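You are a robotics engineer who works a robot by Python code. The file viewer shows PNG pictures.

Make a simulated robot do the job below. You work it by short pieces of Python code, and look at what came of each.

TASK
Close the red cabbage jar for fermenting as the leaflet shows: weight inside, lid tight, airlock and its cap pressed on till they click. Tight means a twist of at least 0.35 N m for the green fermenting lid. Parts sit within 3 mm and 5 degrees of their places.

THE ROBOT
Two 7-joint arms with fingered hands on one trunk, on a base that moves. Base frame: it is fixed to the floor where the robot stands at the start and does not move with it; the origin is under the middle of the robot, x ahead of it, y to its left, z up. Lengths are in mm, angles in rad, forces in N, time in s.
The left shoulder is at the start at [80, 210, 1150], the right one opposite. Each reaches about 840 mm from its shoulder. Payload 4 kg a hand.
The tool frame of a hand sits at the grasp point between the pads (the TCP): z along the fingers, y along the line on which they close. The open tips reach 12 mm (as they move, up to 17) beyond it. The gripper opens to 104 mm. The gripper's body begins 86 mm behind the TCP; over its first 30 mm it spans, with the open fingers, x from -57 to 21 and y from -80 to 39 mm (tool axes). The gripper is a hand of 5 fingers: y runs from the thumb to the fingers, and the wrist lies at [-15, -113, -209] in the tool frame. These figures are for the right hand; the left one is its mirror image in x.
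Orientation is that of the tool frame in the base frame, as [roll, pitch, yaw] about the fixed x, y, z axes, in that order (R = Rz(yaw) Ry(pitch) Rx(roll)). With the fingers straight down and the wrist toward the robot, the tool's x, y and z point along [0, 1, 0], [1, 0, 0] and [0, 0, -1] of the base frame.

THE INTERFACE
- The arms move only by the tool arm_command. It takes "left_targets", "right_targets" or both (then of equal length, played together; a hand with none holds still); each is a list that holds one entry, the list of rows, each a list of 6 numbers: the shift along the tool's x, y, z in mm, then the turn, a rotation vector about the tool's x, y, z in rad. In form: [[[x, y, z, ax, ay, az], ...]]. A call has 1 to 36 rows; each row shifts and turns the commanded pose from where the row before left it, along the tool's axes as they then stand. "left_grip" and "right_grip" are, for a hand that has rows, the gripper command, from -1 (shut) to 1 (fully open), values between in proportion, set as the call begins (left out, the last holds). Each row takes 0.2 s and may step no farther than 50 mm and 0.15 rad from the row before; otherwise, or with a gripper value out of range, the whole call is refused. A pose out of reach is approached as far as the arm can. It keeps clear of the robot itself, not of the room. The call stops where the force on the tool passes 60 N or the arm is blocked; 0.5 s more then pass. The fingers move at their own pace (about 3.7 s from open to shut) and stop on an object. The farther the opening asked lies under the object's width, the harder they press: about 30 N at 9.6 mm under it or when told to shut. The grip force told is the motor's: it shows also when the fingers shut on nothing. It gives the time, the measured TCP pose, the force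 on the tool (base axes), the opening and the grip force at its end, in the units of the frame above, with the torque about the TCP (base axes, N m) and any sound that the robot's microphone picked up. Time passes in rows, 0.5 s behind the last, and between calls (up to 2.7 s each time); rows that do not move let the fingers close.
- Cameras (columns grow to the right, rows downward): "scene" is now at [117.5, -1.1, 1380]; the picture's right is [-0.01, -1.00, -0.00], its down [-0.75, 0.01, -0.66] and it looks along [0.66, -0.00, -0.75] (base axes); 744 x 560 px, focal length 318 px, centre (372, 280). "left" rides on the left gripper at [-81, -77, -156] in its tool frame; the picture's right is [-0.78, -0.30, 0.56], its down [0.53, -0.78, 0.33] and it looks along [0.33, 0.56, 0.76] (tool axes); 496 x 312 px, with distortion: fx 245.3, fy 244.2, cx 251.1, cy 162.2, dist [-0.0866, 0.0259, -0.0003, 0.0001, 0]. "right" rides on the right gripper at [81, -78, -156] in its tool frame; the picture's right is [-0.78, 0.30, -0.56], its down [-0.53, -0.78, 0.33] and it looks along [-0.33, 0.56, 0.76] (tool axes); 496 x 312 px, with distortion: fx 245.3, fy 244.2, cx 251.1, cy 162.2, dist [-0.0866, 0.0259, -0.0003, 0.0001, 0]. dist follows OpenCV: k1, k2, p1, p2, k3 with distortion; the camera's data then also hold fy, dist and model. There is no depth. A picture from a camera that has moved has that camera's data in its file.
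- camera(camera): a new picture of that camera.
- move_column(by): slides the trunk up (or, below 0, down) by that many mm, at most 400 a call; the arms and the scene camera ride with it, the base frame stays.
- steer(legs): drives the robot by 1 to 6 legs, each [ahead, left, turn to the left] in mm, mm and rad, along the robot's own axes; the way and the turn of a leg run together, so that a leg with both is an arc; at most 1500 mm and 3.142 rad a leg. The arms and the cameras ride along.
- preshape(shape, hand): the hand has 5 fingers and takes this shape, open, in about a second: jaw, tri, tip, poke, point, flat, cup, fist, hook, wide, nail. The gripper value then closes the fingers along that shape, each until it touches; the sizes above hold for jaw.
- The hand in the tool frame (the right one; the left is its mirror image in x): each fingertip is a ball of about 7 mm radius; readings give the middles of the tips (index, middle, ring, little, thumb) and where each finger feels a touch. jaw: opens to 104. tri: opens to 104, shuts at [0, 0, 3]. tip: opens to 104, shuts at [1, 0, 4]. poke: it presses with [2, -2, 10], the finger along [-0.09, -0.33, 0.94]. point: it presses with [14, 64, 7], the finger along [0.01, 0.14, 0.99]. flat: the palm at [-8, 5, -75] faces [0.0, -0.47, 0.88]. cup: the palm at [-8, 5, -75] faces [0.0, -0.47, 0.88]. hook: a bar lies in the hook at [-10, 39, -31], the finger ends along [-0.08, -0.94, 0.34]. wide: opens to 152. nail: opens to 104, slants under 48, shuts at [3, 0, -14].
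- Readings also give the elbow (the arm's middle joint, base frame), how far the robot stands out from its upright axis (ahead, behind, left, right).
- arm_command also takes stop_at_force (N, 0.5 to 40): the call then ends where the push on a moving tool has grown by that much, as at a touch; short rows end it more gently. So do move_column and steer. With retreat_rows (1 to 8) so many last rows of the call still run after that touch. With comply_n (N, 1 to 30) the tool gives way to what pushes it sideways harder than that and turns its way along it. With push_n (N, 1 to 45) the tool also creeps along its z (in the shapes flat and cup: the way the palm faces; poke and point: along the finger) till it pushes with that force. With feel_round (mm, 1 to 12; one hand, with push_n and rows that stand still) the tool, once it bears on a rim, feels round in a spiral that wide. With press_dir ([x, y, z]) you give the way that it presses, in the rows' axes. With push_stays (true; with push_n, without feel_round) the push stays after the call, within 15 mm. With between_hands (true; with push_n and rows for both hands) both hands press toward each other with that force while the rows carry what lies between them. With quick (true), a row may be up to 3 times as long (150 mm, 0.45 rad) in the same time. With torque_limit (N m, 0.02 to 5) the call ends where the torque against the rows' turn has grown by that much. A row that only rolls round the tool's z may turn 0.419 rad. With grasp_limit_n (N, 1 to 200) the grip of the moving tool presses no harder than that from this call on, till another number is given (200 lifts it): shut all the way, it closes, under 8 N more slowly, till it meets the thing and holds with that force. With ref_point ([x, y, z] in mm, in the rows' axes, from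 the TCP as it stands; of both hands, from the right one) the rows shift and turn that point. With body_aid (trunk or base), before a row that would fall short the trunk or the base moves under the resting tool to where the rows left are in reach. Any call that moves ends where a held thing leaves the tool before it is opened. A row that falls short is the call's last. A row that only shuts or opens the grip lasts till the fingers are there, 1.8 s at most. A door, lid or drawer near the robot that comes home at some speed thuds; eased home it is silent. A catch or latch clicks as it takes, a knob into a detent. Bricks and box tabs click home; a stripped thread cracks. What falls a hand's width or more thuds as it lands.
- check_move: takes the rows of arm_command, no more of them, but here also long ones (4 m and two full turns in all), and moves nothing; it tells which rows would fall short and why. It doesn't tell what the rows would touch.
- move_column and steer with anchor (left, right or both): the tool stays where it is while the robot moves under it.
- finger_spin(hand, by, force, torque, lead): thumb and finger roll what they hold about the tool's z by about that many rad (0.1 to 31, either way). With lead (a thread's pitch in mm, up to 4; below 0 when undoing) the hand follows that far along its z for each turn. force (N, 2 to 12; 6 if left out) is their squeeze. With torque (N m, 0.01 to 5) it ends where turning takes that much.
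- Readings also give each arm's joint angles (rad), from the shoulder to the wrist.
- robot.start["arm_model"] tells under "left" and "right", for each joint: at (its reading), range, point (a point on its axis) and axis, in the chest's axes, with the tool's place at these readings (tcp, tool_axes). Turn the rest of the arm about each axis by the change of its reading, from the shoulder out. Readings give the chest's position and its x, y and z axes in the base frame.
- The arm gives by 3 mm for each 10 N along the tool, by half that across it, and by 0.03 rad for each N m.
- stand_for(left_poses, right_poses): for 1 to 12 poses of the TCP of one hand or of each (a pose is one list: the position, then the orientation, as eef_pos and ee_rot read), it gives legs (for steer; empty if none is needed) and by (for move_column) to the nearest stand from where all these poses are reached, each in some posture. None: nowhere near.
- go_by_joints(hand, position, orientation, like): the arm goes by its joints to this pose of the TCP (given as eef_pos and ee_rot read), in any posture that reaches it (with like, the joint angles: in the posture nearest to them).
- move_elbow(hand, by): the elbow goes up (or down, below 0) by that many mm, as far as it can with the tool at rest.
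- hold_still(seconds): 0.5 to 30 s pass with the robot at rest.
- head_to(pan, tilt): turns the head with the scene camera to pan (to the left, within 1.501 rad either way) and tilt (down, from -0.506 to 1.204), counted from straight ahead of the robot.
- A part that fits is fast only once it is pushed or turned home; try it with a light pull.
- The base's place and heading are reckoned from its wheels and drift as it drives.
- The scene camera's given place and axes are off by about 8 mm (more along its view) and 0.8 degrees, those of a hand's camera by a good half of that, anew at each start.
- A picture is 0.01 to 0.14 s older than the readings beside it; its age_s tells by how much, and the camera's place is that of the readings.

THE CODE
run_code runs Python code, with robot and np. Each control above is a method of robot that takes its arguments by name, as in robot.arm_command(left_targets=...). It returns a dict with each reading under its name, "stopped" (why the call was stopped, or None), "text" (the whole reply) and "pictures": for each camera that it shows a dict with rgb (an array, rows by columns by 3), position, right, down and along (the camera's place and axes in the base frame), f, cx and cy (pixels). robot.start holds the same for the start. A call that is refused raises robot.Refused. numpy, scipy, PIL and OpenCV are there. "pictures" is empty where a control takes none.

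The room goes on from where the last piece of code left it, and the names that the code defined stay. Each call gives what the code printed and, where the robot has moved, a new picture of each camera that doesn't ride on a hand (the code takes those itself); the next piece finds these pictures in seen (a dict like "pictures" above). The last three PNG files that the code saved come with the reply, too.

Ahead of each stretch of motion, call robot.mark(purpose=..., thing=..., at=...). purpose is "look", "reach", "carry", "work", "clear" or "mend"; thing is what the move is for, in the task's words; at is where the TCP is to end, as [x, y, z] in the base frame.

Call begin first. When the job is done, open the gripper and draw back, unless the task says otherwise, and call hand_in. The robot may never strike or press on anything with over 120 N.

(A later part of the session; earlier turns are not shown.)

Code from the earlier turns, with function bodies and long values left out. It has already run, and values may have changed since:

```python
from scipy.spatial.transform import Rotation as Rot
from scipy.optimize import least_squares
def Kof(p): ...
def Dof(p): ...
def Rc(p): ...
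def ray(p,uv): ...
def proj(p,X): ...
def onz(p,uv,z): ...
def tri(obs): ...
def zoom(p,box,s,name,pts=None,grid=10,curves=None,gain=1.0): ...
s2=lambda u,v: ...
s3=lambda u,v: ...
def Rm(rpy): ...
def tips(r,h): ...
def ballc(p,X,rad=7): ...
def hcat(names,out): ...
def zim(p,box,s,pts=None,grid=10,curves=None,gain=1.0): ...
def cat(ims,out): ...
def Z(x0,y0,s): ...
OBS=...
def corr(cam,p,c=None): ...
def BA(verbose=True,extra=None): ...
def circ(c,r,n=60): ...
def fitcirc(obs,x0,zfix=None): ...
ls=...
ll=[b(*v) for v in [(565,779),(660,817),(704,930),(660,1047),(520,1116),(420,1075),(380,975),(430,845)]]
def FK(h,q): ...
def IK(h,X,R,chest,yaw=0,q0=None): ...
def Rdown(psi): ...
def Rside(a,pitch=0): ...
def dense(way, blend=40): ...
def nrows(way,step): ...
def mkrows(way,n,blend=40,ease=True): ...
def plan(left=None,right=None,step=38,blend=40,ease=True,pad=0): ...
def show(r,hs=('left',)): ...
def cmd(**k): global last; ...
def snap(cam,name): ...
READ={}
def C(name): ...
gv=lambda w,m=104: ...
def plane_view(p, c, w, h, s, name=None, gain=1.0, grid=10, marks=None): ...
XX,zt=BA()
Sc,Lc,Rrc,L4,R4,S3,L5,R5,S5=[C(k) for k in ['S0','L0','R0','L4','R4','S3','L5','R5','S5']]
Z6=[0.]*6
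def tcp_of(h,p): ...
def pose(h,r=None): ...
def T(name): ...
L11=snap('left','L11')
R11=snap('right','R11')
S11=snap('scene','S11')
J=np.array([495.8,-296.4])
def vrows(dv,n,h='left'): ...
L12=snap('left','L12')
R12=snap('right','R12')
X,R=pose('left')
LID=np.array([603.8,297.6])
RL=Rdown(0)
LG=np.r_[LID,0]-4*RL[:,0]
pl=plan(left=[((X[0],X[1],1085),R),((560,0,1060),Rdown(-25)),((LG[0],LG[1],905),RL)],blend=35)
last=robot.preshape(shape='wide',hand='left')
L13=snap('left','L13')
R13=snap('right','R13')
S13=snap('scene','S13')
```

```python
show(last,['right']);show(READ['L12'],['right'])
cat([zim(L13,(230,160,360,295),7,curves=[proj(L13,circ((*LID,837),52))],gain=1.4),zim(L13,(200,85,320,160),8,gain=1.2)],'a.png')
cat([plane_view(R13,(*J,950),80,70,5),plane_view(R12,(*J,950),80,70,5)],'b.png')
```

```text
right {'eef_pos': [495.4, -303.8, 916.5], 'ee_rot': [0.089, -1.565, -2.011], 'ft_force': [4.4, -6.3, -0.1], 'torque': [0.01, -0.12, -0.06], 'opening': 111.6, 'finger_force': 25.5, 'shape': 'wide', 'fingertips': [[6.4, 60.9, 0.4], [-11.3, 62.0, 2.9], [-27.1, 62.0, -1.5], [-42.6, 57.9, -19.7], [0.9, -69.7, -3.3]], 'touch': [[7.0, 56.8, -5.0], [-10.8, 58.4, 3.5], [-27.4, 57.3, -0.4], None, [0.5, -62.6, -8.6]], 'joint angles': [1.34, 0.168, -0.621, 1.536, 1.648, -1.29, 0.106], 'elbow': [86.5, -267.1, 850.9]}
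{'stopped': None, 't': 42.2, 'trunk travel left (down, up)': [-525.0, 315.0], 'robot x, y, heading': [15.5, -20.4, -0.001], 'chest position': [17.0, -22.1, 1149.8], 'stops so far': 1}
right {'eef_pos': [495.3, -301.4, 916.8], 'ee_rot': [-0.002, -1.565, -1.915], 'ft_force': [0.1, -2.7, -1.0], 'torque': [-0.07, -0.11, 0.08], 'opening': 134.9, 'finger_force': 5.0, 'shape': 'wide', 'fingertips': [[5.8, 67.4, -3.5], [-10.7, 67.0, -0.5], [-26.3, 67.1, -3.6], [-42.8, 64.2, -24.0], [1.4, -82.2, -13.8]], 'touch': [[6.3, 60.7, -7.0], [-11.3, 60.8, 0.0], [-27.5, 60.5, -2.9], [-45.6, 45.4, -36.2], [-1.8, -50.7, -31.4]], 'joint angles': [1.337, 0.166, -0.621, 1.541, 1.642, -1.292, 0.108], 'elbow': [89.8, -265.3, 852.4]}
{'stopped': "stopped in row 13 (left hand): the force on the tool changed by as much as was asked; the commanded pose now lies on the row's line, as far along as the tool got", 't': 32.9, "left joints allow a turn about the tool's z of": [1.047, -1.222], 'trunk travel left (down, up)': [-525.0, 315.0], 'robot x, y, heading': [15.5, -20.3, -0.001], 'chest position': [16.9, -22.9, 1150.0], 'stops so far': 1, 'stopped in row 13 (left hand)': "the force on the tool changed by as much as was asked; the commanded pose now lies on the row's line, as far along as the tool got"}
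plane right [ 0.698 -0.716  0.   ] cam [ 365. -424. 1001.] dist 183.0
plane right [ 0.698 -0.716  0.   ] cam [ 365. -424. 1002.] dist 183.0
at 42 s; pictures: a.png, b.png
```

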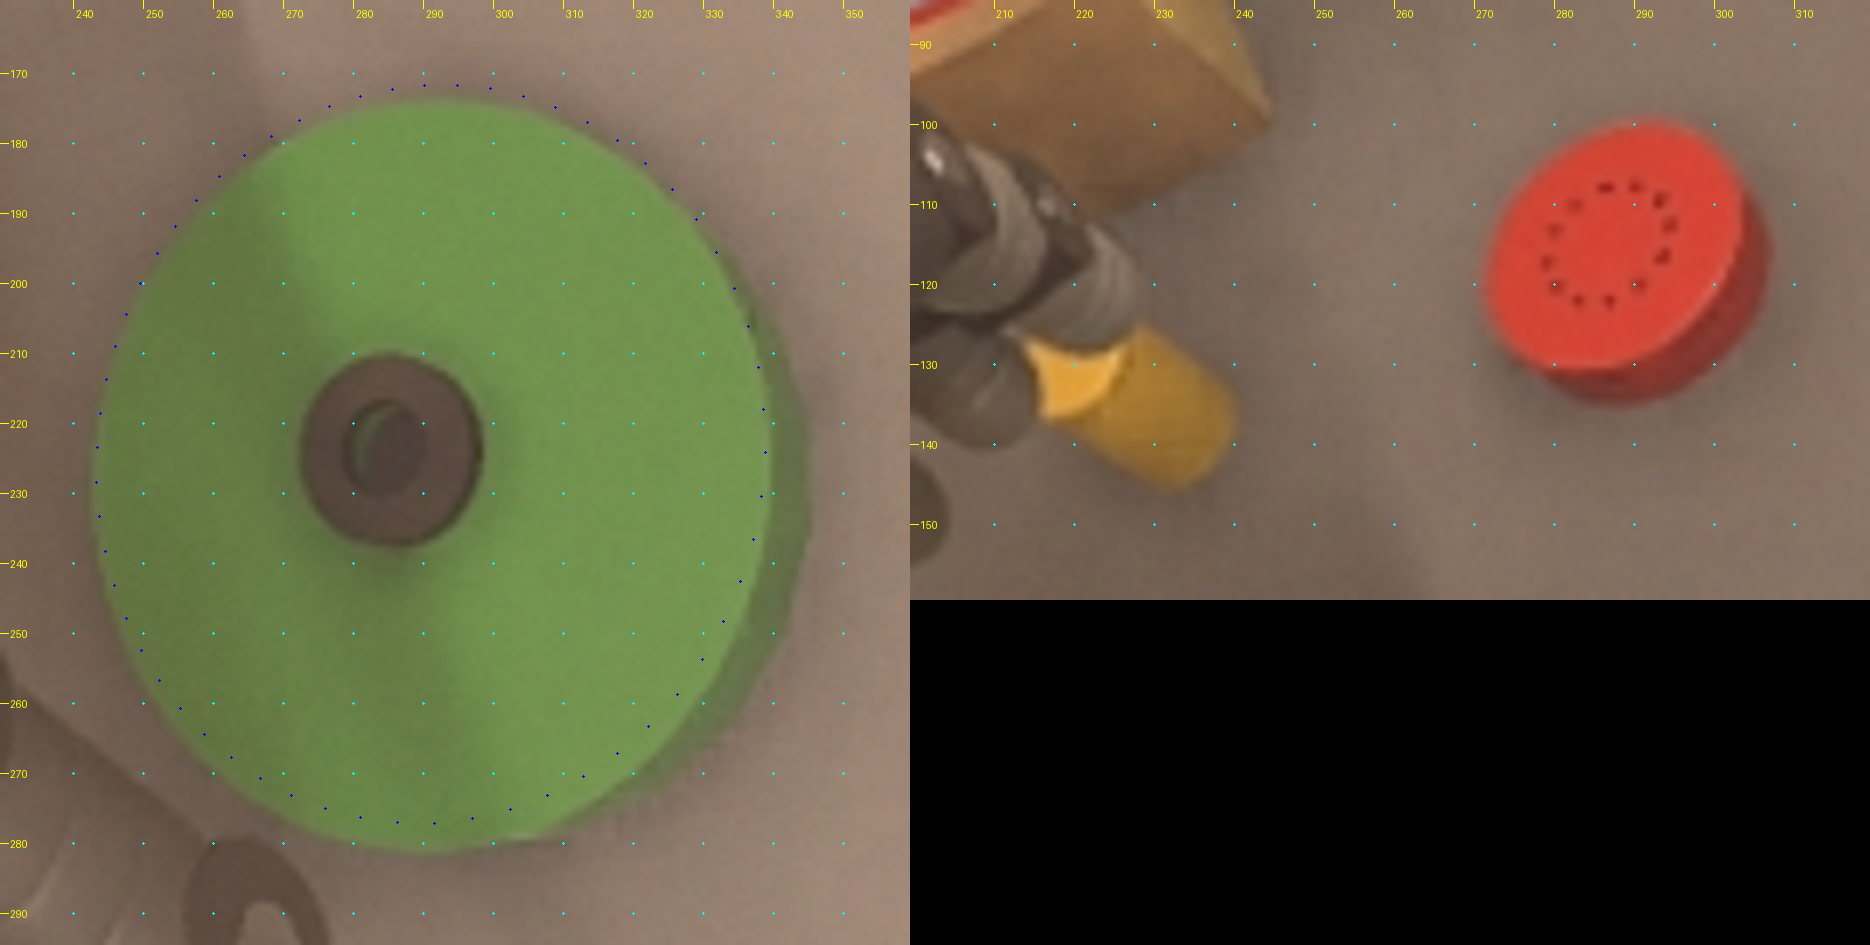

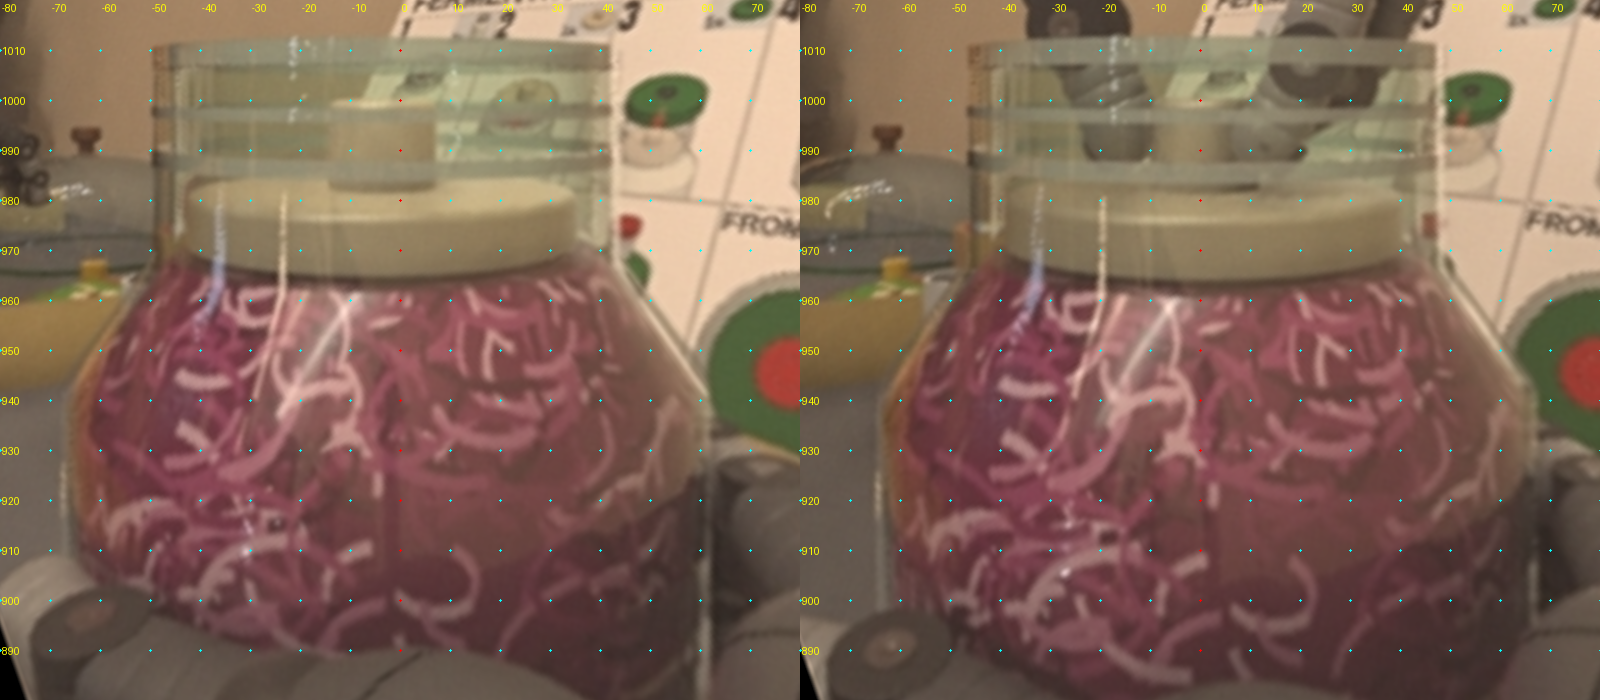

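```python
z8=Z(230,160,7);z9=lambda X,Y:Z(200,85,8)(X-910,Y)
l13=[z8(*v) for v in [(440,100),(560,120),(680,212),(750,335),(771,460),(748,610),(660,755),(540,835),(430,854),(300,826),(180,735),(110,600),(93,480),(125,325),(210,195),(320,124)]]
g13=[z8(*v) for v in [(387,353),(450,380),(475,448),(445,520),(388,543),(325,518),(300,450),(325,380)]]
h13=[z8(*v) for v in [(387,400),(431,446),(386,494),(343,448)]]
c13=[z9(*v) for v in [(1650,120),(1715,148),(1743,210),(1715,295),(1650,353),(1580,370),(1510,342),(1485,280),(1515,195),(1580,138)]]
print('lid',fitcirc([(L13,l13),(Lc,ll),(Sc,ls)],[*LID,837,52]))
for z in (835,837,839):print(fitcirc([(L13,l13)],[*LID,837,52],z))
print('grom',fitcirc([(L13,g13)],[*LID,837,12],839.5),fitcirc([(L13,h13)],[*LID,837,6],839.5))
lb=[z8(*v) for v in [(808,420),(811,500),(785,620),(720,730)]]
print('lid bottom',[np.round(onz(L13,v,819.5)[:2]) for v in lb])
print('cap',tri([(L13,z9(1608,244)),(Lc,OBS['cap']['L0']),(Sc,OBS['cap']['S0'])]),fitcirc([(L13,c13)],[721,246,830,20],829.5))
cb=[z9(*v) for v in [(1772,250),(1750,325),(1690,388),(1615,407)]]
for z in (817,819.5):
    print(z,[np.linalg.norm(onz(L13,v,z)[:2]-onz(L13,z9(1608,244),829.5)[:2]).round(1) for v in cb])
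for z in (815,817,819.5):
    c_=fitcirc([(L13,l13)],[*LID,837,52],837)[0]
    print(z,[np.linalg.norm(onz(L13,v,z)[:2]-c_[:2]).round(1) for v in lb])
```

```text
lid (array([600.124, 296.347, 841.294,  51.556]), np.float64(1.6688386127228085))
(array([601.714, 299.486, 835.   ,  53.188]), np.float64(0.4911742061053914))
(array([601.048, 298.722, 837.   ,  52.718]), np.float64(0.4868401561513451))
(array([600.382, 297.959, 839.   ,  52.249]), np.float64(0.48250611461747894))
grom (array([601.831, 299.01 , 839.5  ,  13.564]), np.float64(0.31368315138049496)) (array([601.692, 298.767, 839.5  ,   6.72 ]), np.float64(0.14459976983781164))
lid bottom [array([583., 248.]), array([574., 253.]), array([561., 264.]), array([552., 278.])]
cap (array([721.389, 246.106, 829.375]), [0.2, 0.1, 0.2]) (array([721.451, 245.848, 829.5  ,  21.466]), np.float64(0.4814681864043884))
817 [np.float64(21.3), np.float64(21.4), np.float64(22.1), np.float64(21.5)]
819.5 [np.float64(22.4), np.float64(23.1), np.float64(23.8), np.float64(22.7)]
815 [np.float64(52.5), np.float64(52.1), np.float64(51.8), np.float64(51.9)]
817 [np.float64(52.9), np.float64(52.6), np.float64(52.3), np.float64(52.3)]
819.5 [np.float64(53.4), np.float64(53.2), np.float64(53.0), np.float64(52.8)]
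at 42 s; pictures: none, as the robot has not moved
```

```python
LID=np.array([601.2,298.6]);LG=np.r_[LID,831]-4*RL[:,0]
robot.mark(purpose='reach',thing='green fermenting lid',at=list(map(float,LG)))
cmd(**plan(left=[(LG+[0,0,30],RL),(LG,RL)],step=14,pad=2),left_grip=gv(126,152))
L14=snap('left','L14');print(T('L14')[0]);show(last,['right'])
cat([zim(L14,(150,90,350,312),5,curves=[proj(L14,circ((*LID,837),52.5))],gain=1.4)],'a.png')
```

```text
left {'eef_pos': [601.6, 294.6, 830.6], 'ee_rot': [-3.141, -0.001, 1.576], 'ft_force': [0.9, -0.7, -1.0], 'mean force': [0.11, 0.23, -0.1], 'torque': [0.02, -0.01, 0.02], 'opening': 126.2, 'finger_force': 0.0, 'shape': 'wide', 'fingertips': [[-5.9, 70.2, -4.4], [10.8, 69.9, -3.0], [27.2, 70.8, -7.4], [42.7, 67.4, -27.0], [0.2, -69.3, -4.4]], 'joint angles': [1.047, 1.126, -1.463, 1.449, 0.855, -1.014, 0.443], 'elbow': [210.7, 432.7, 1021.4]}
{'stopped': None, 't': 44.5, "left joints allow a turn about the tool's z of": [1.745, -2.443], 'trunk travel left (down, up)': [-525.0, 315.0], 'robot x, y, heading': [15.5, -20.4, -0.001], 'chest position': [16.9, -22.1, 1149.5], 'stops so far': 1}
[600.158 293.789 830.28 ]
right {'eef_pos': [495.4, -303.8, 916.5], 'ee_rot': [0.089, -1.565, -2.011], 'ft_force': [4.8, -6.8, 0.7], 'mean force': [5.2, -7.2, -0.06], 'torque': [0.01, -0.14, -0.02], 'opening': 111.6, 'finger_force': 24.2, 'shape': 'wide', 'fingertips': [[6.4, 60.9, 0.4], [-11.3, 62.0, 2.9], [-27.1, 62.0, -1.5], [-42.6, 57.9, -19.7], [0.9, -69.7, -3.3]], 'touch': [[7.2, 56.8, -5.7], [-11.7, 57.7, 3.5], [-26.8, 57.6, 0.1], None, [1.4, -63.2, -7.7]], 'joint angles': [1.34, 0.168, -0.621, 1.538, 1.648, -1.29, 0.108], 'elbow': [86.5, -267.1, 850.9]}
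{'stopped': None, 't': 44.5, "left joints allow a turn about the tool's z of": [1.745, -2.443], 'trunk travel left (down, up)': [-525.0, 315.0], 'robot x, y, heading': [15.5, -20.4, -0.001], 'chest position': [16.9, -22.1, 1149.5], 'stops so far': 1}
at 44 s; pictures: scene, a.png
```

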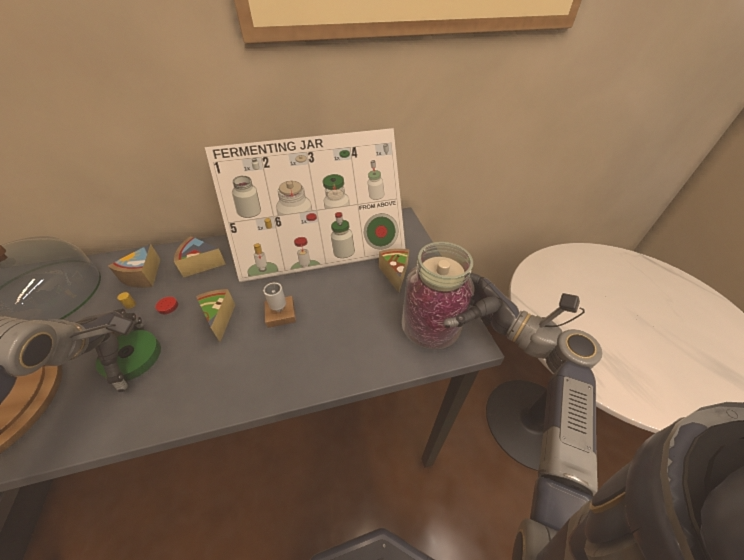

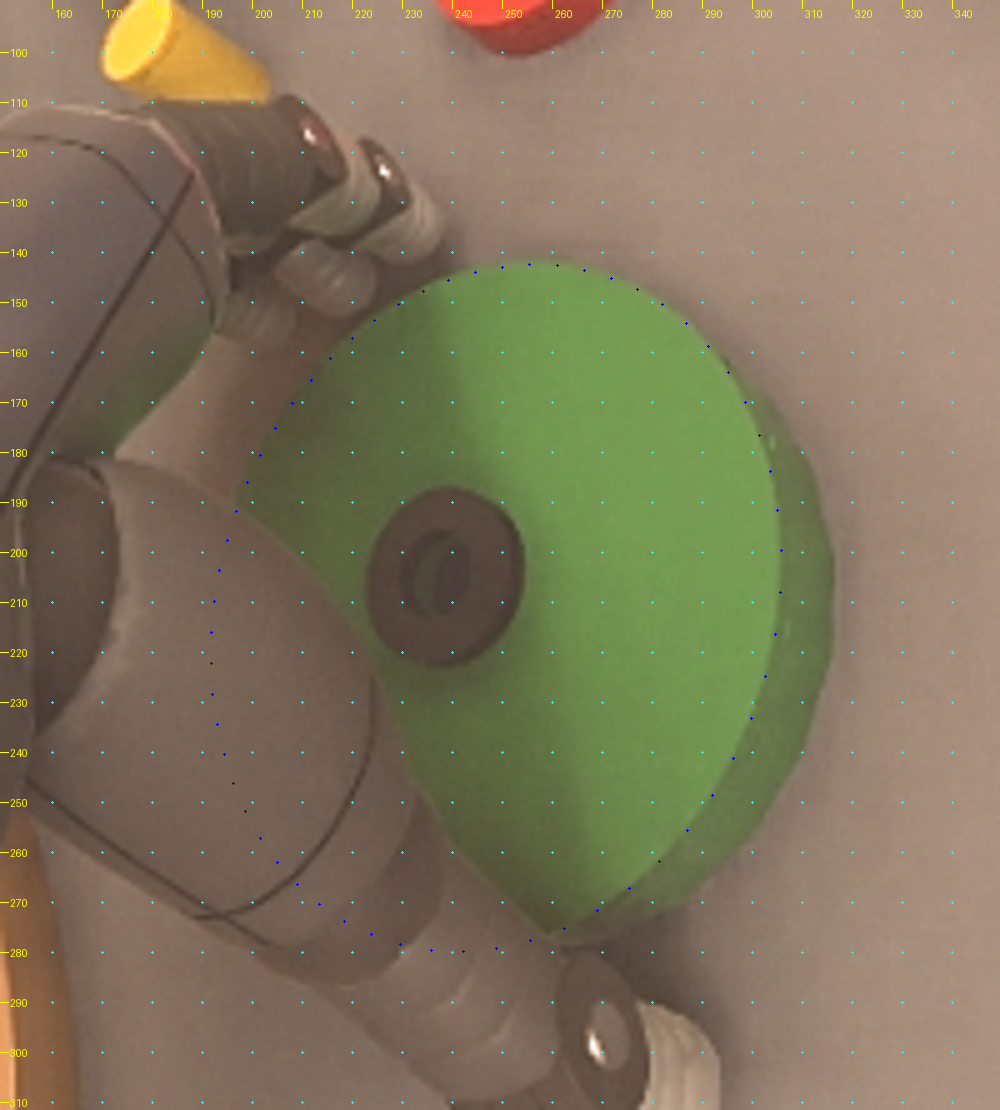

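```python
cmd(left_targets=[[Z6]*8],left_grip=-1,grasp_limit_n=12)
L15=snap('left','L15');print(T('L15')[0])
cat([zim(L15,(150,90,350,312),5,curves=[proj(L15,circ((*LID,837),52.5))],gain=1.4)],'a.png')
```

```text
left {'eef_pos': [601.2, 292.1, 832.9], 'ee_rot': [3.139, 0.002, 1.578], 'ft_force': [0.8, -0.6, 4.7], 'mean force': [0.34, 0.1, 3.09], 'torque': [-0.02, -0.03, 0.06], 'opening': 102.5, 'finger_force': 11.4, 'shape': 'wide', 'fingertips': [[-5.3, 53.1, 4.4], [10.3, 47.4, 3.8], [28.5, 44.1, 0.4], [42.9, 45.4, -15.0], [-0.9, -61.6, 0.2]], 'touch': [[-6.1, 44.3, -6.7], [9.7, 44.4, 3.8], [25.4, 39.1, 0.3], None, [-0.4, -57.0, -3.6]], 'joint angles': [1.045, 1.129, -1.459, 1.449, 0.859, -1.018, 0.443], 'elbow': [210.7, 432.7, 1021.4]}
{'stopped': None, 't': 48.8, "left joints allow a turn about the tool's z of": [1.745, -2.443], 'trunk travel left (down, up)': [-525.0, 315.0], 'robot x, y, heading': [15.5, -20.4, -0.001], 'chest position': [16.4, -22.3, 1149.5], 'stops so far': 1}
[602.645 291.857 833.05 ]
at 49 s; pictures: scene, a.png
```

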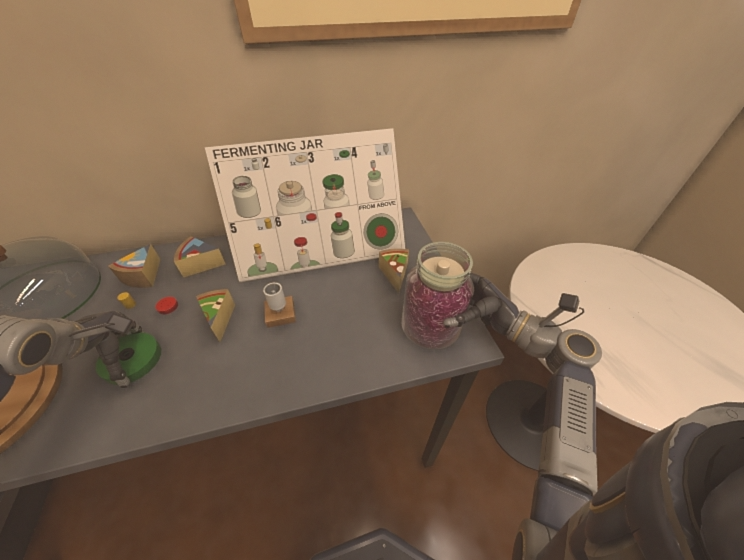

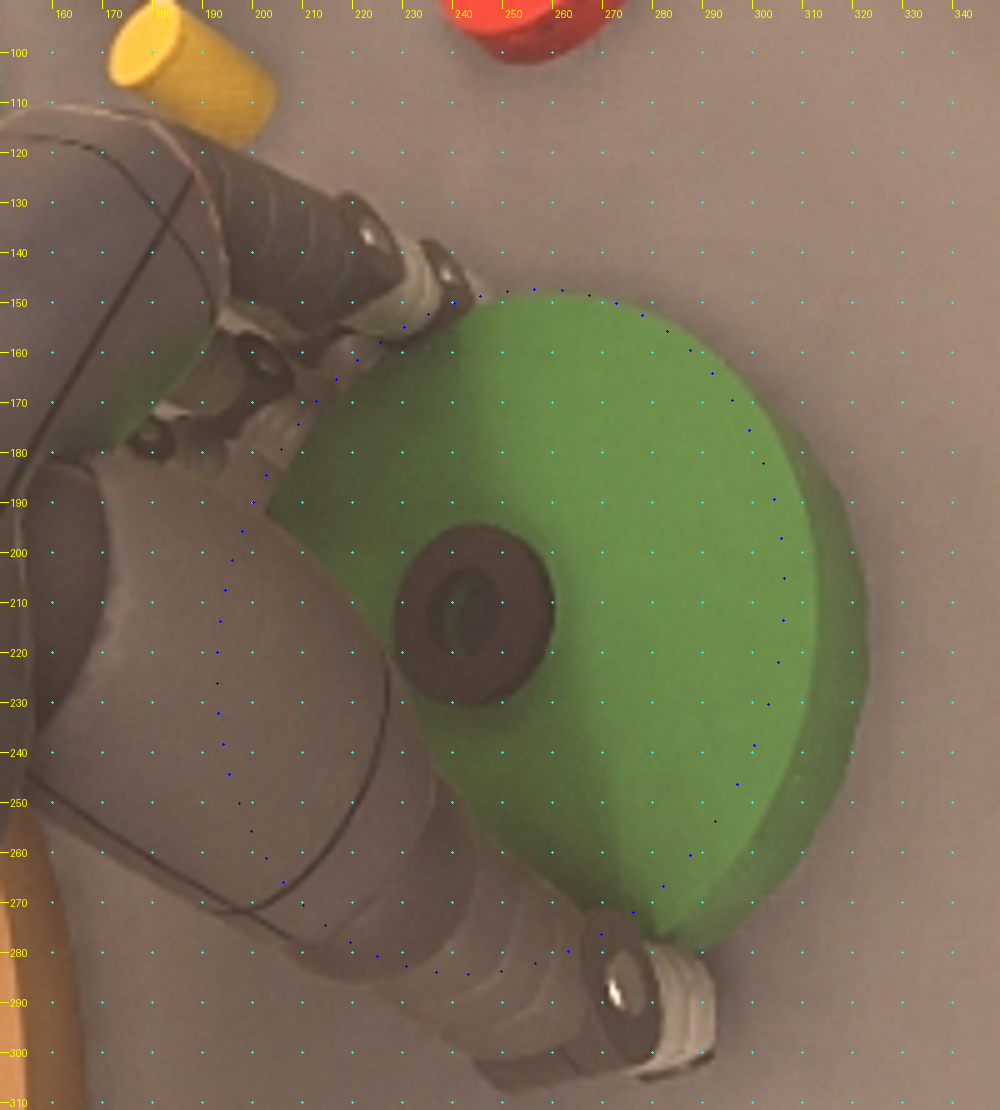

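```python
X,R=pose('left')
robot.mark(purpose='carry',thing='green fermenting lid',at=[495,-293,1012])
cmd(**plan(left=[(X+[0,0,35],Rdown(0))],step=14,pad=2))
L16=snap('left','L16');print(T('L16')[0]);show(last,['right'])
cat([zim(L16,(150,90,350,312),5,curves=[proj(L16,circ((597,295.5,872),52.5))],gain=1.4)],'a.png')
```

```text
left {'eef_pos': [600.8, 293.2, 865.6], 'ee_rot': [3.141, -0.008, 1.568], 'ft_force': [-0.4, -0.5, -0.1], 'mean force': [-0.01, 0.13, -0.32], 'torque': [-0.02, -0.03, 0.01], 'opening': 101.4, 'finger_force': 11.9, 'shape': 'wide', 'fingertips': [[-5.2, 50.3, 4.4], [10.3, 47.4, 3.8], [28.5, 44.1, 0.4], [42.9, 45.4, -15.0], [-0.3, -62.0, -1.0]], 'touch': [[-4.4, 44.3, -6.4], [9.7, 44.1, 4.2], [24.4, 39.4, -0.1], None, [-0.5, -57.2, -2.6]], 'joint angles': [1.044, 1.199, -1.428, 1.484, 0.915, -1.077, 0.447], 'elbow': [219.1, 438.4, 1040.6]}
{'stopped': None, 't': 50.2, "left joints allow a turn about the tool's z of": [1.92, -2.443], 'trunk travel left (down, up)': [-525.0, 315.0], 'robot x, y, heading': [15.5, -20.4, -0.001], 'chest position': [16.9, -22.0, 1150.1], 'stops so far': 1}
[602.855 293.798 865.45 ]
right {'eef_pos': [495.3, -303.7, 916.5], 'ee_rot': [0.089, -1.565, -2.011], 'ft_force': [3.3, -6.4, -1.0], 'mean force': [4.25, -7.37, -0.21], 'torque': [-0.01, -0.12, -0.05], 'opening': 111.5, 'finger_force': 25.0, 'shape': 'wide', 'fingertips': [[6.4, 60.9, 0.4], [-11.3, 62.0, 2.9], [-27.1, 62.0, -1.5], [-42.6, 57.9, -19.7], [0.9, -69.7, -3.3]], 'touch': [[6.2, 56.6, -4.7], [-11.9, 59.0, 3.6], [-27.3, 57.0, 0.0], None, [0.5, -63.3, -7.6]], 'joint angles': [1.342, 0.168, -0.621, 1.536, 1.648, -1.29, 0.106], 'elbow': [89.7, -264.4, 851.2]}
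{'stopped': None, 't': 50.2, "left joints allow a turn about the tool's z of": [1.92, -2.443], 'trunk travel left (down, up)': [-525.0, 315.0], 'robot x, y, heading': [15.5, -20.4, -0.001], 'chest position': [16.9, -22.0, 1150.1], 'stops so far': 1}
at 50 s; pictures: scene, a.png
```

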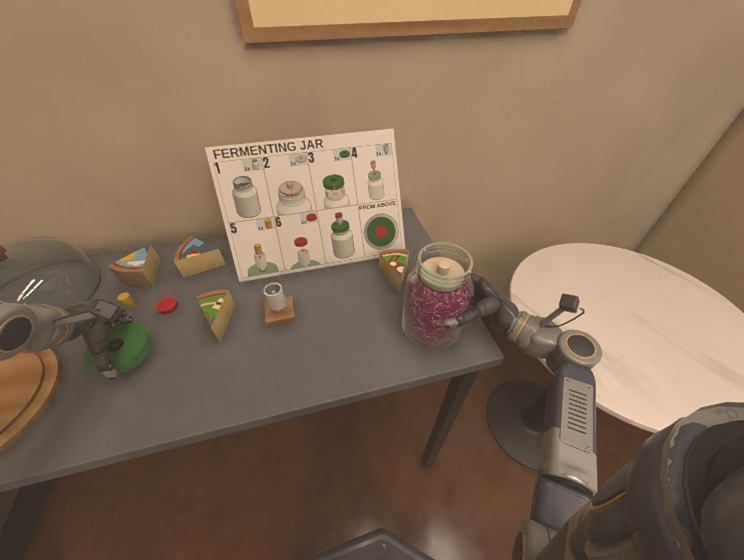

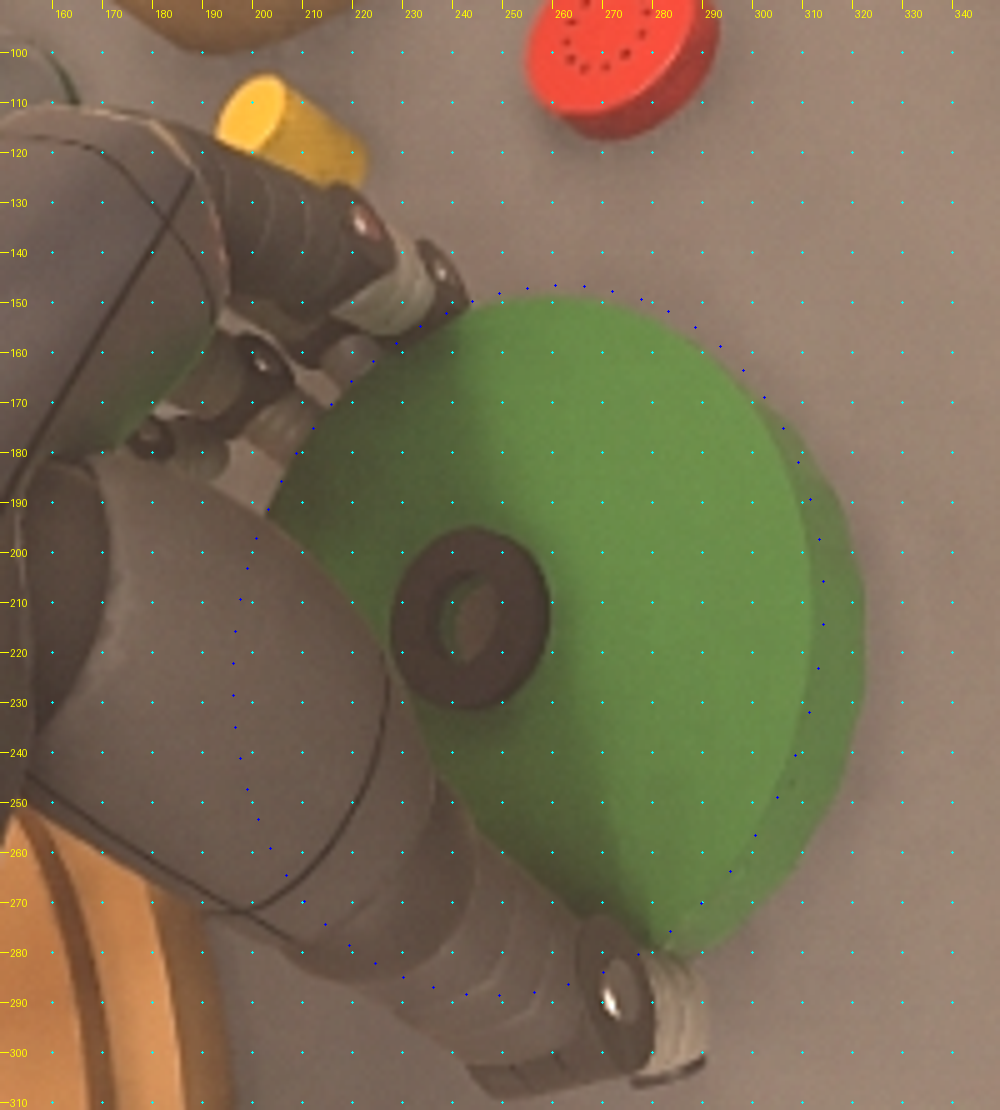

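```python
J=np.array([494.5,-293.1]);LT=np.array([3,-6,0.]);R0=Rdown(-8)
Xj=np.r_[J,1035]-R0@LT;X,R=pose('left')
pl=plan(left=[((585,250,960),Rdown(-3)),((505,-120,1052),Rdown(-10)),(Xj+[0,10,15],Rdown(-10)),(Xj,R0)],blend=60,pad=2)
ck=robot.check_move(**pl)['text'];print(ck);assert ck.startswith('every')
cmd(**pl)
L17=snap('left','L17');R17=snap('right','R17');S17=snap('scene','S17');print(T('L17')[0])
cat([zim(L17,(190,130,360,312),5,curves=[proj(L17,circ((*J,1010.5),47)),proj(L17,circ((*J,1039.5),52.5))],gain=1.2),plane_view(S17,(*J,1015),65,70,6)],'a.png')
cat([plane_view(R17,(*J,1015),75,45,10,gain=1.2)],'b.png')
```

```text
every row is in reach
left fingertips at the last pose, as now bent (base frame): [[551.0, -309.0, 1032.0], [551.0, -292.0, 1033.0], [549.0, -275.0, 1037.0], [553.0, -260.0, 1050.0], [441.0, -288.0, 1038.0]]
left {'eef_pos': [500.9, -295.6, 1036.4], 'ee_rot': [-3.133, -0.001, 1.434], 'ft_force': [0.8, -0.2, -0.9], 'mean force': [-0.15, -0.02, -0.49], 'torque': [-0.02, 0.02, 0.03], 'opening': 101.5, 'finger_force': 12.1, 'shape': 'wide', 'fingertips': [[-6.4, 51.0, 4.5], [11.1, 48.6, 4.0], [28.5, 44.1, 0.4], [42.9, 45.4, -15.0], [-0.4, -62.1, 0.1]], 'touch': [[-5.2, 44.8, -5.7], [9.3, 44.5, 3.6], [24.7, 39.0, -0.1], None, [0.3, -55.9, -2.9]], 'joint angles': [-0.639, 1.7, -1.4, 0.705, 0.93, -1.531, 1.162], 'elbow': [343.0, 27.2, 1184.0]}
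{'stopped': None, 't': 56.3, "left joints allow a turn about the tool's z of": [1.745, -0.349], 'trunk travel left (down, up)': [-525.0, 315.0], 'robot x, y, heading': [15.5, -20.4, -0.001], 'chest position': [17.8, -23.7, 1149.6], 'stops so far': 1}
[ 502.763 -296.205 1035.51 ]
plane right [-0.564 -0.826  0.   ] cam [ 148.  -56. 1372.] dist 420.0
plane right [ 0.71  -0.704  0.   ] cam [ 365. -424. 1001.] dist 184.0
at 56 s; pictures: scene, a.png, b.png
```

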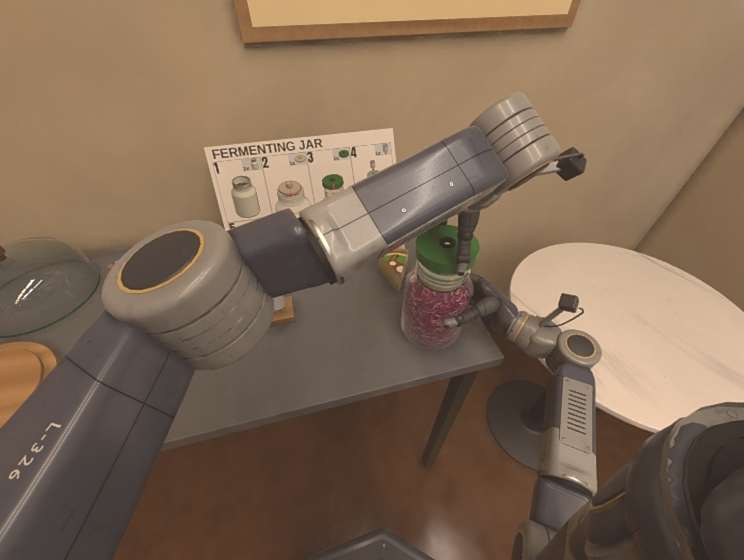

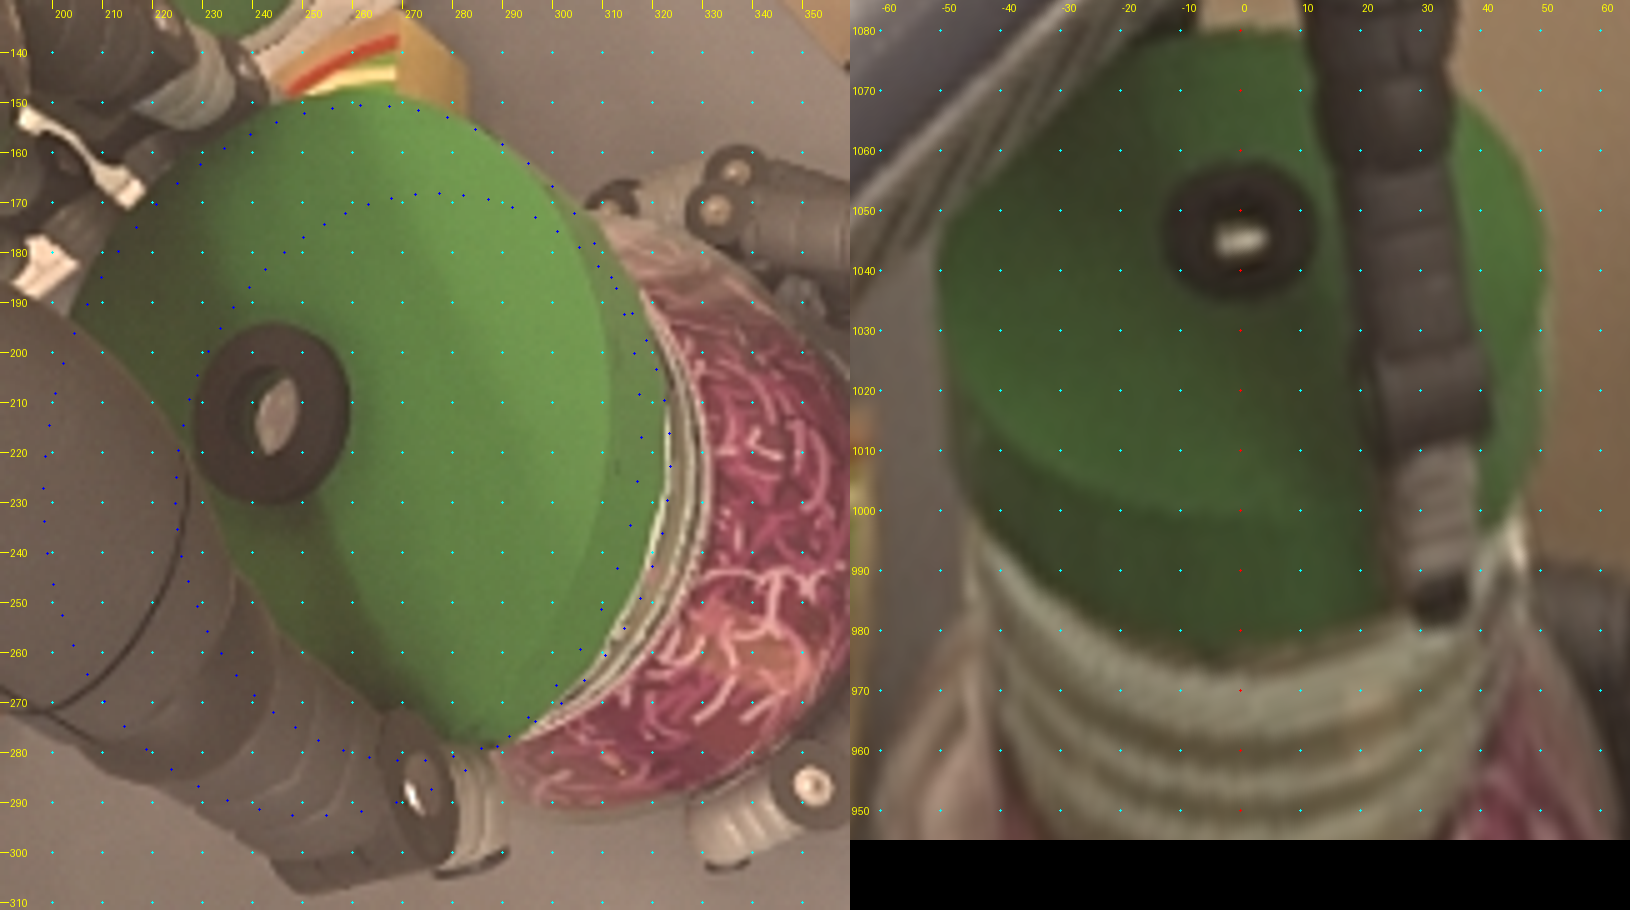

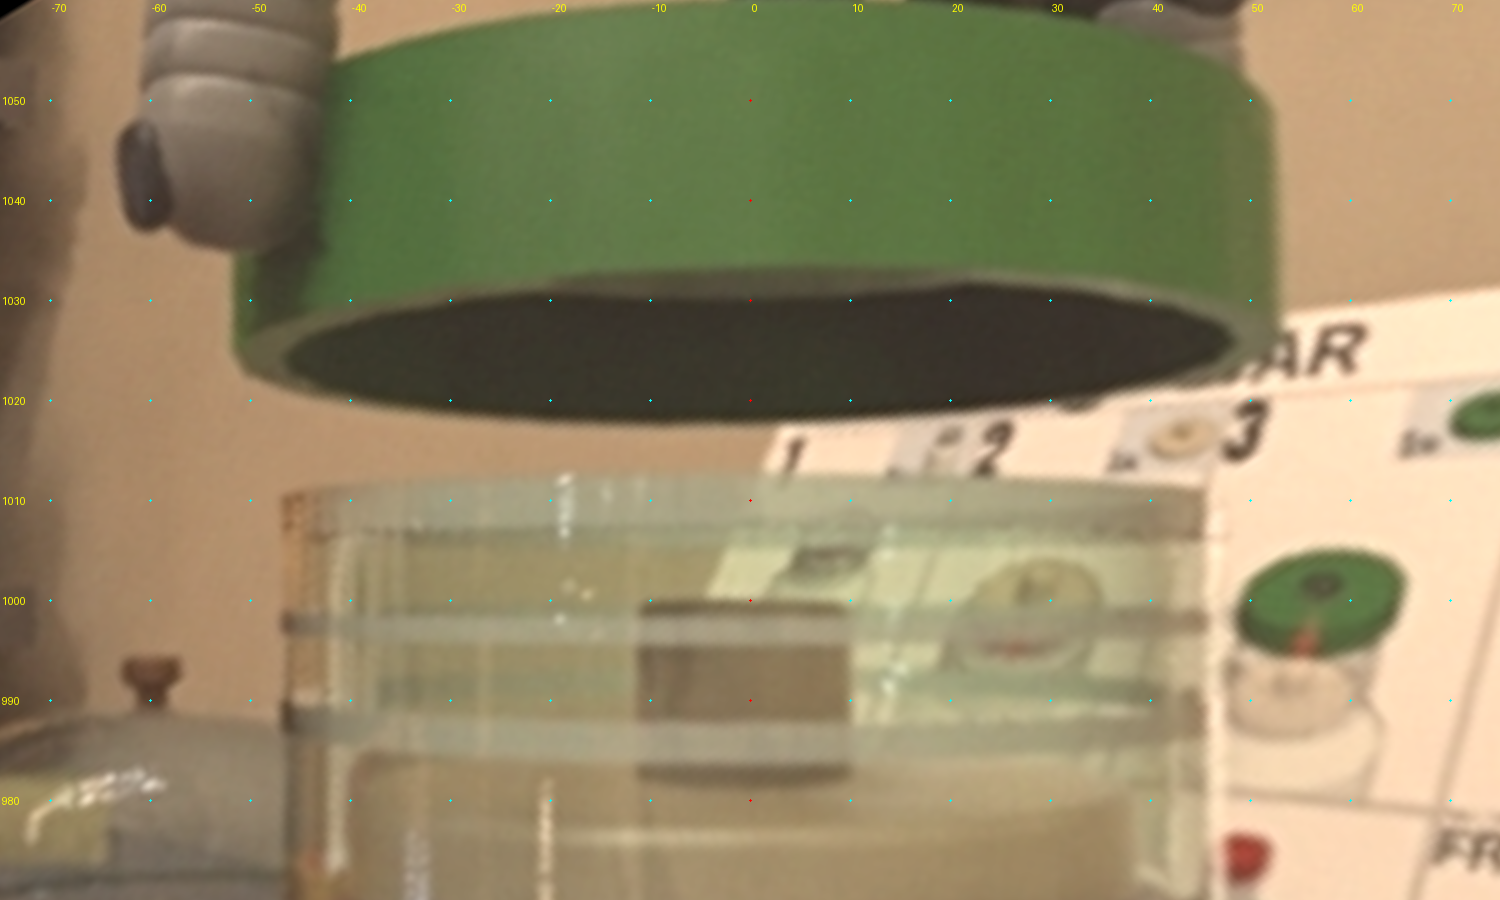

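```python
def PV(p,c,w,h,s,xoff=0):
    c=np.array(c,float);dv=c-p['position'];dv[2]=0;dv/=np.linalg.norm(dv);rt=np.array([dv[1],-dv[0],0])
    def f(X,Y):
        x=(X-xoff)/s-w;return proj(p,[c[0]+x*rt[0],c[1]+x*rt[1],c[2]+h-Y/s])[0]
    return f
def tcirc(c,r,tilt,dz=0,n=720):
    R=Rot.from_rotvec([tilt[0],tilt[1],0]).as_matrix();return circ((0,0,dz),r,n)@R.T+c
def cdist(p,pts3,uvs):
    q=proj(p,pts3);a_=q;b_=np.roll(q,-1,0);ab=b_-a_;o=[]
    for uv in uvs:
        t=np.clip(((uv-a_)*ab).sum(1)/(ab*ab).sum(1),0,1);dd=uv-(a_+t[:,None]*ab);n_=np.linalg.norm(dd,axis=1);i=n_.argmin()
        o.append(n_[i]*np.sign(ab[i,0]*dd[i,1]-ab[i,1]*dd[i,0]))
    return o
pr=PV(R17,(*J,1015),75,45,10);ps=PV(S17,(*J,1015),65,70,6,850);zl=Z(190,130,5)
rb=[pr(*v) for v in [(235,350),(300,390),(450,414),(700,425),(950,413),(1150,389),(1250,358),(1280,332),(1200,297),(1000,270),(780,265),(550,278),(350,307)]]
rt_=[pr(*v) for v in [(340,62),(450,29),(600,7),(1000,10),(1100,24),(1240,68)]]
lt=[zl(*v) for v in [(72,310),(130,215),(250,112),(350,91),(450,113),(575,250),(611,400),(590,540),(520,680)]]
lb_=[zl(*v) for v in [(650,320),(665,410),(657,500),(620,610),(560,695)]]
sb=[ps(*v) for v in [(980,528),(1080,618),(1240,657),(1370,632)]]
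def f(x):
    c_=x[:3];return np.r_[cdist(R17,tcirc(c_,x[3],x[4:6]),rb),cdist(R17,tcirc(c_,x[3],x[4:6],x[6]),rt_),cdist(L17,tcirc(c_+x[7:10],x[3],x[4:6],x[6]),lt),cdist(L17,tcirc(c_+x[7:10],x[3],x[4:6]),lb_),cdist(S17,tcirc(c_,x[3],x[4:6]),sb),x[7:10]/3]
s=least_squares(f,[*J,1025,52,0,0,18,0,0,0],x_scale=[1,1,1,1,.02,.02,1,1,1,1]);print(s.x,np.degrees(s.x[4:6]),np.abs(s.fun).max())
lidfit=s.x.copy()
# jar rim in the same pictures
jr_=[pr(*v) for v in [(282,497),(400,480),(750,472),(1100,480),(1225,497)]]
p13=PV(S13,(495.8,-296.4,1000),55,60,6,660)
js_=[p13(*v) for v in [(990,88),(850,118),(740,210),(703,330),(750,465),(870,560),(990,588),(1120,552),(1225,460),(1266,330),(1230,205),(1120,113)]]
def f2(x):return np.r_[cdist(R17,circ(x[:3],x[3],720),jr_),cdist(S13,circ(x[:3],x[3],720),js_)]
s=least_squares(f2,[*J,1010,46]);print('jar',s.x,np.abs(s.fun).max())
print(fitcirc([(S13,js_)],[*J,1010,46],1010.3))
p5=PV(S5,(494.5,-295.5,1000),60,70,5,1200)
print('before',fitcirc([(S5,[p5(*v) for v in [(1510,113),(1380,143),(1300,220),(1274,315),(1320,430),(1410,505),(1510,527),(1620,497),(1705,420),(1738,315),(1710,215),(1630,140)]])],[*J,1010,46],1010.3))
```

```text
[ 494.847 -293.85  1023.378   50.395   -0.031   -0.001   19.661    0.666   -1.28     1.965] [-1.785 -0.053] 1.0168488781419032
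jar [ 495.132 -294.979 1009.884   46.911] 0.8319291199970134
(array([ 494.852, -294.948, 1010.3  ,   47.079]), np.float64(1.2990508542262305))
before (array([ 494.614, -297.267, 1010.3  ,   47.193]), np.float64(1.5857829169005555))
at 56 s; pictures: none, as the robot has not moved
```

```python
X,R=pose('left');cl=np.array([495.5,-295,1025.]);dR=Rot.from_rotvec([np.radians(1.5),0,0]).as_matrix()
X1=cl+dR@(X-cl)+[-0.4,-0.7,-9];R1_=dR@R
rows=mkrows([(X,R),(X1,R1_)],3,ease=False)+mkrows([(X1,R1_),(X1+[0,0,-22],R1_)],9,ease=False)+[Z6]*2
cmd(left_targets=[rows],stop_at_force=3)
L18=snap('left','L18');R18=snap('right','R18');S18=snap('scene','S18');print(T('L18')[0])
cat([plane_view(R18,(*J,1005),75,45,8,gain=1.2),plane_view(S18,(*J,1005),65,70,5)],'b.png')
```

```text
left {'eef_pos': [501.3, -298.2, 1014.3], 'ee_rot': [-3.136, -0.023, 1.435], 'ft_force': [-0.6, 1.0, 1.1], 'torque': [-0.04, -0.16, 0.0], 'opening': 101.5, 'finger_force': 12.2, 'shape': 'wide', 'fingertips': [[-6.4, 51.0, 4.5], [11.1, 48.6, 4.0], [28.5, 44.1, 0.4], [42.9, 45.4, -15.0], [-0.4, -62.1, 0.1]], 'touch': [[-4.7, 44.9, -6.0], [9.7, 43.4, 3.4], [24.8, 38.5, 0.4], None, [-0.7, -55.3, -2.2]], 'joint angles': [-0.653, 1.663, -1.414, 0.698, 0.902, -1.518, 1.173], 'elbow': [342.7, 21.5, 1176.2]}
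{'stopped': "stopped in row 10 (left hand): the force on the tool changed by as much as was asked; the commanded pose now lies on the row's line, as far along as the tool got", 't': 58.8, "left joints allow a turn about the tool's z of": [1.571, -0.349], 'trunk travel left (down, up)': [-524.0, 316.0], 'robot x, y, heading': [15.5, -20.3, -0.001], 'chest position': [15.9, -22.9, 1148.6], 'stops so far': 1, 'stopped in row 10 (left hand)': "the force on the tool changed by as much as was asked; the commanded pose now lies on the row's line, as far along as the tool got"}
[ 500.88  -297.477 1014.841]
plane right [ 0.714 -0.7    0.   ] cam [ 364. -426. 1001.] dist 186.0
plane right [-0.565 -0.825  0.   ] cam [ 147.  -55. 1372.] dist 421.0
at 59 s; pictures: scene, b.png
```

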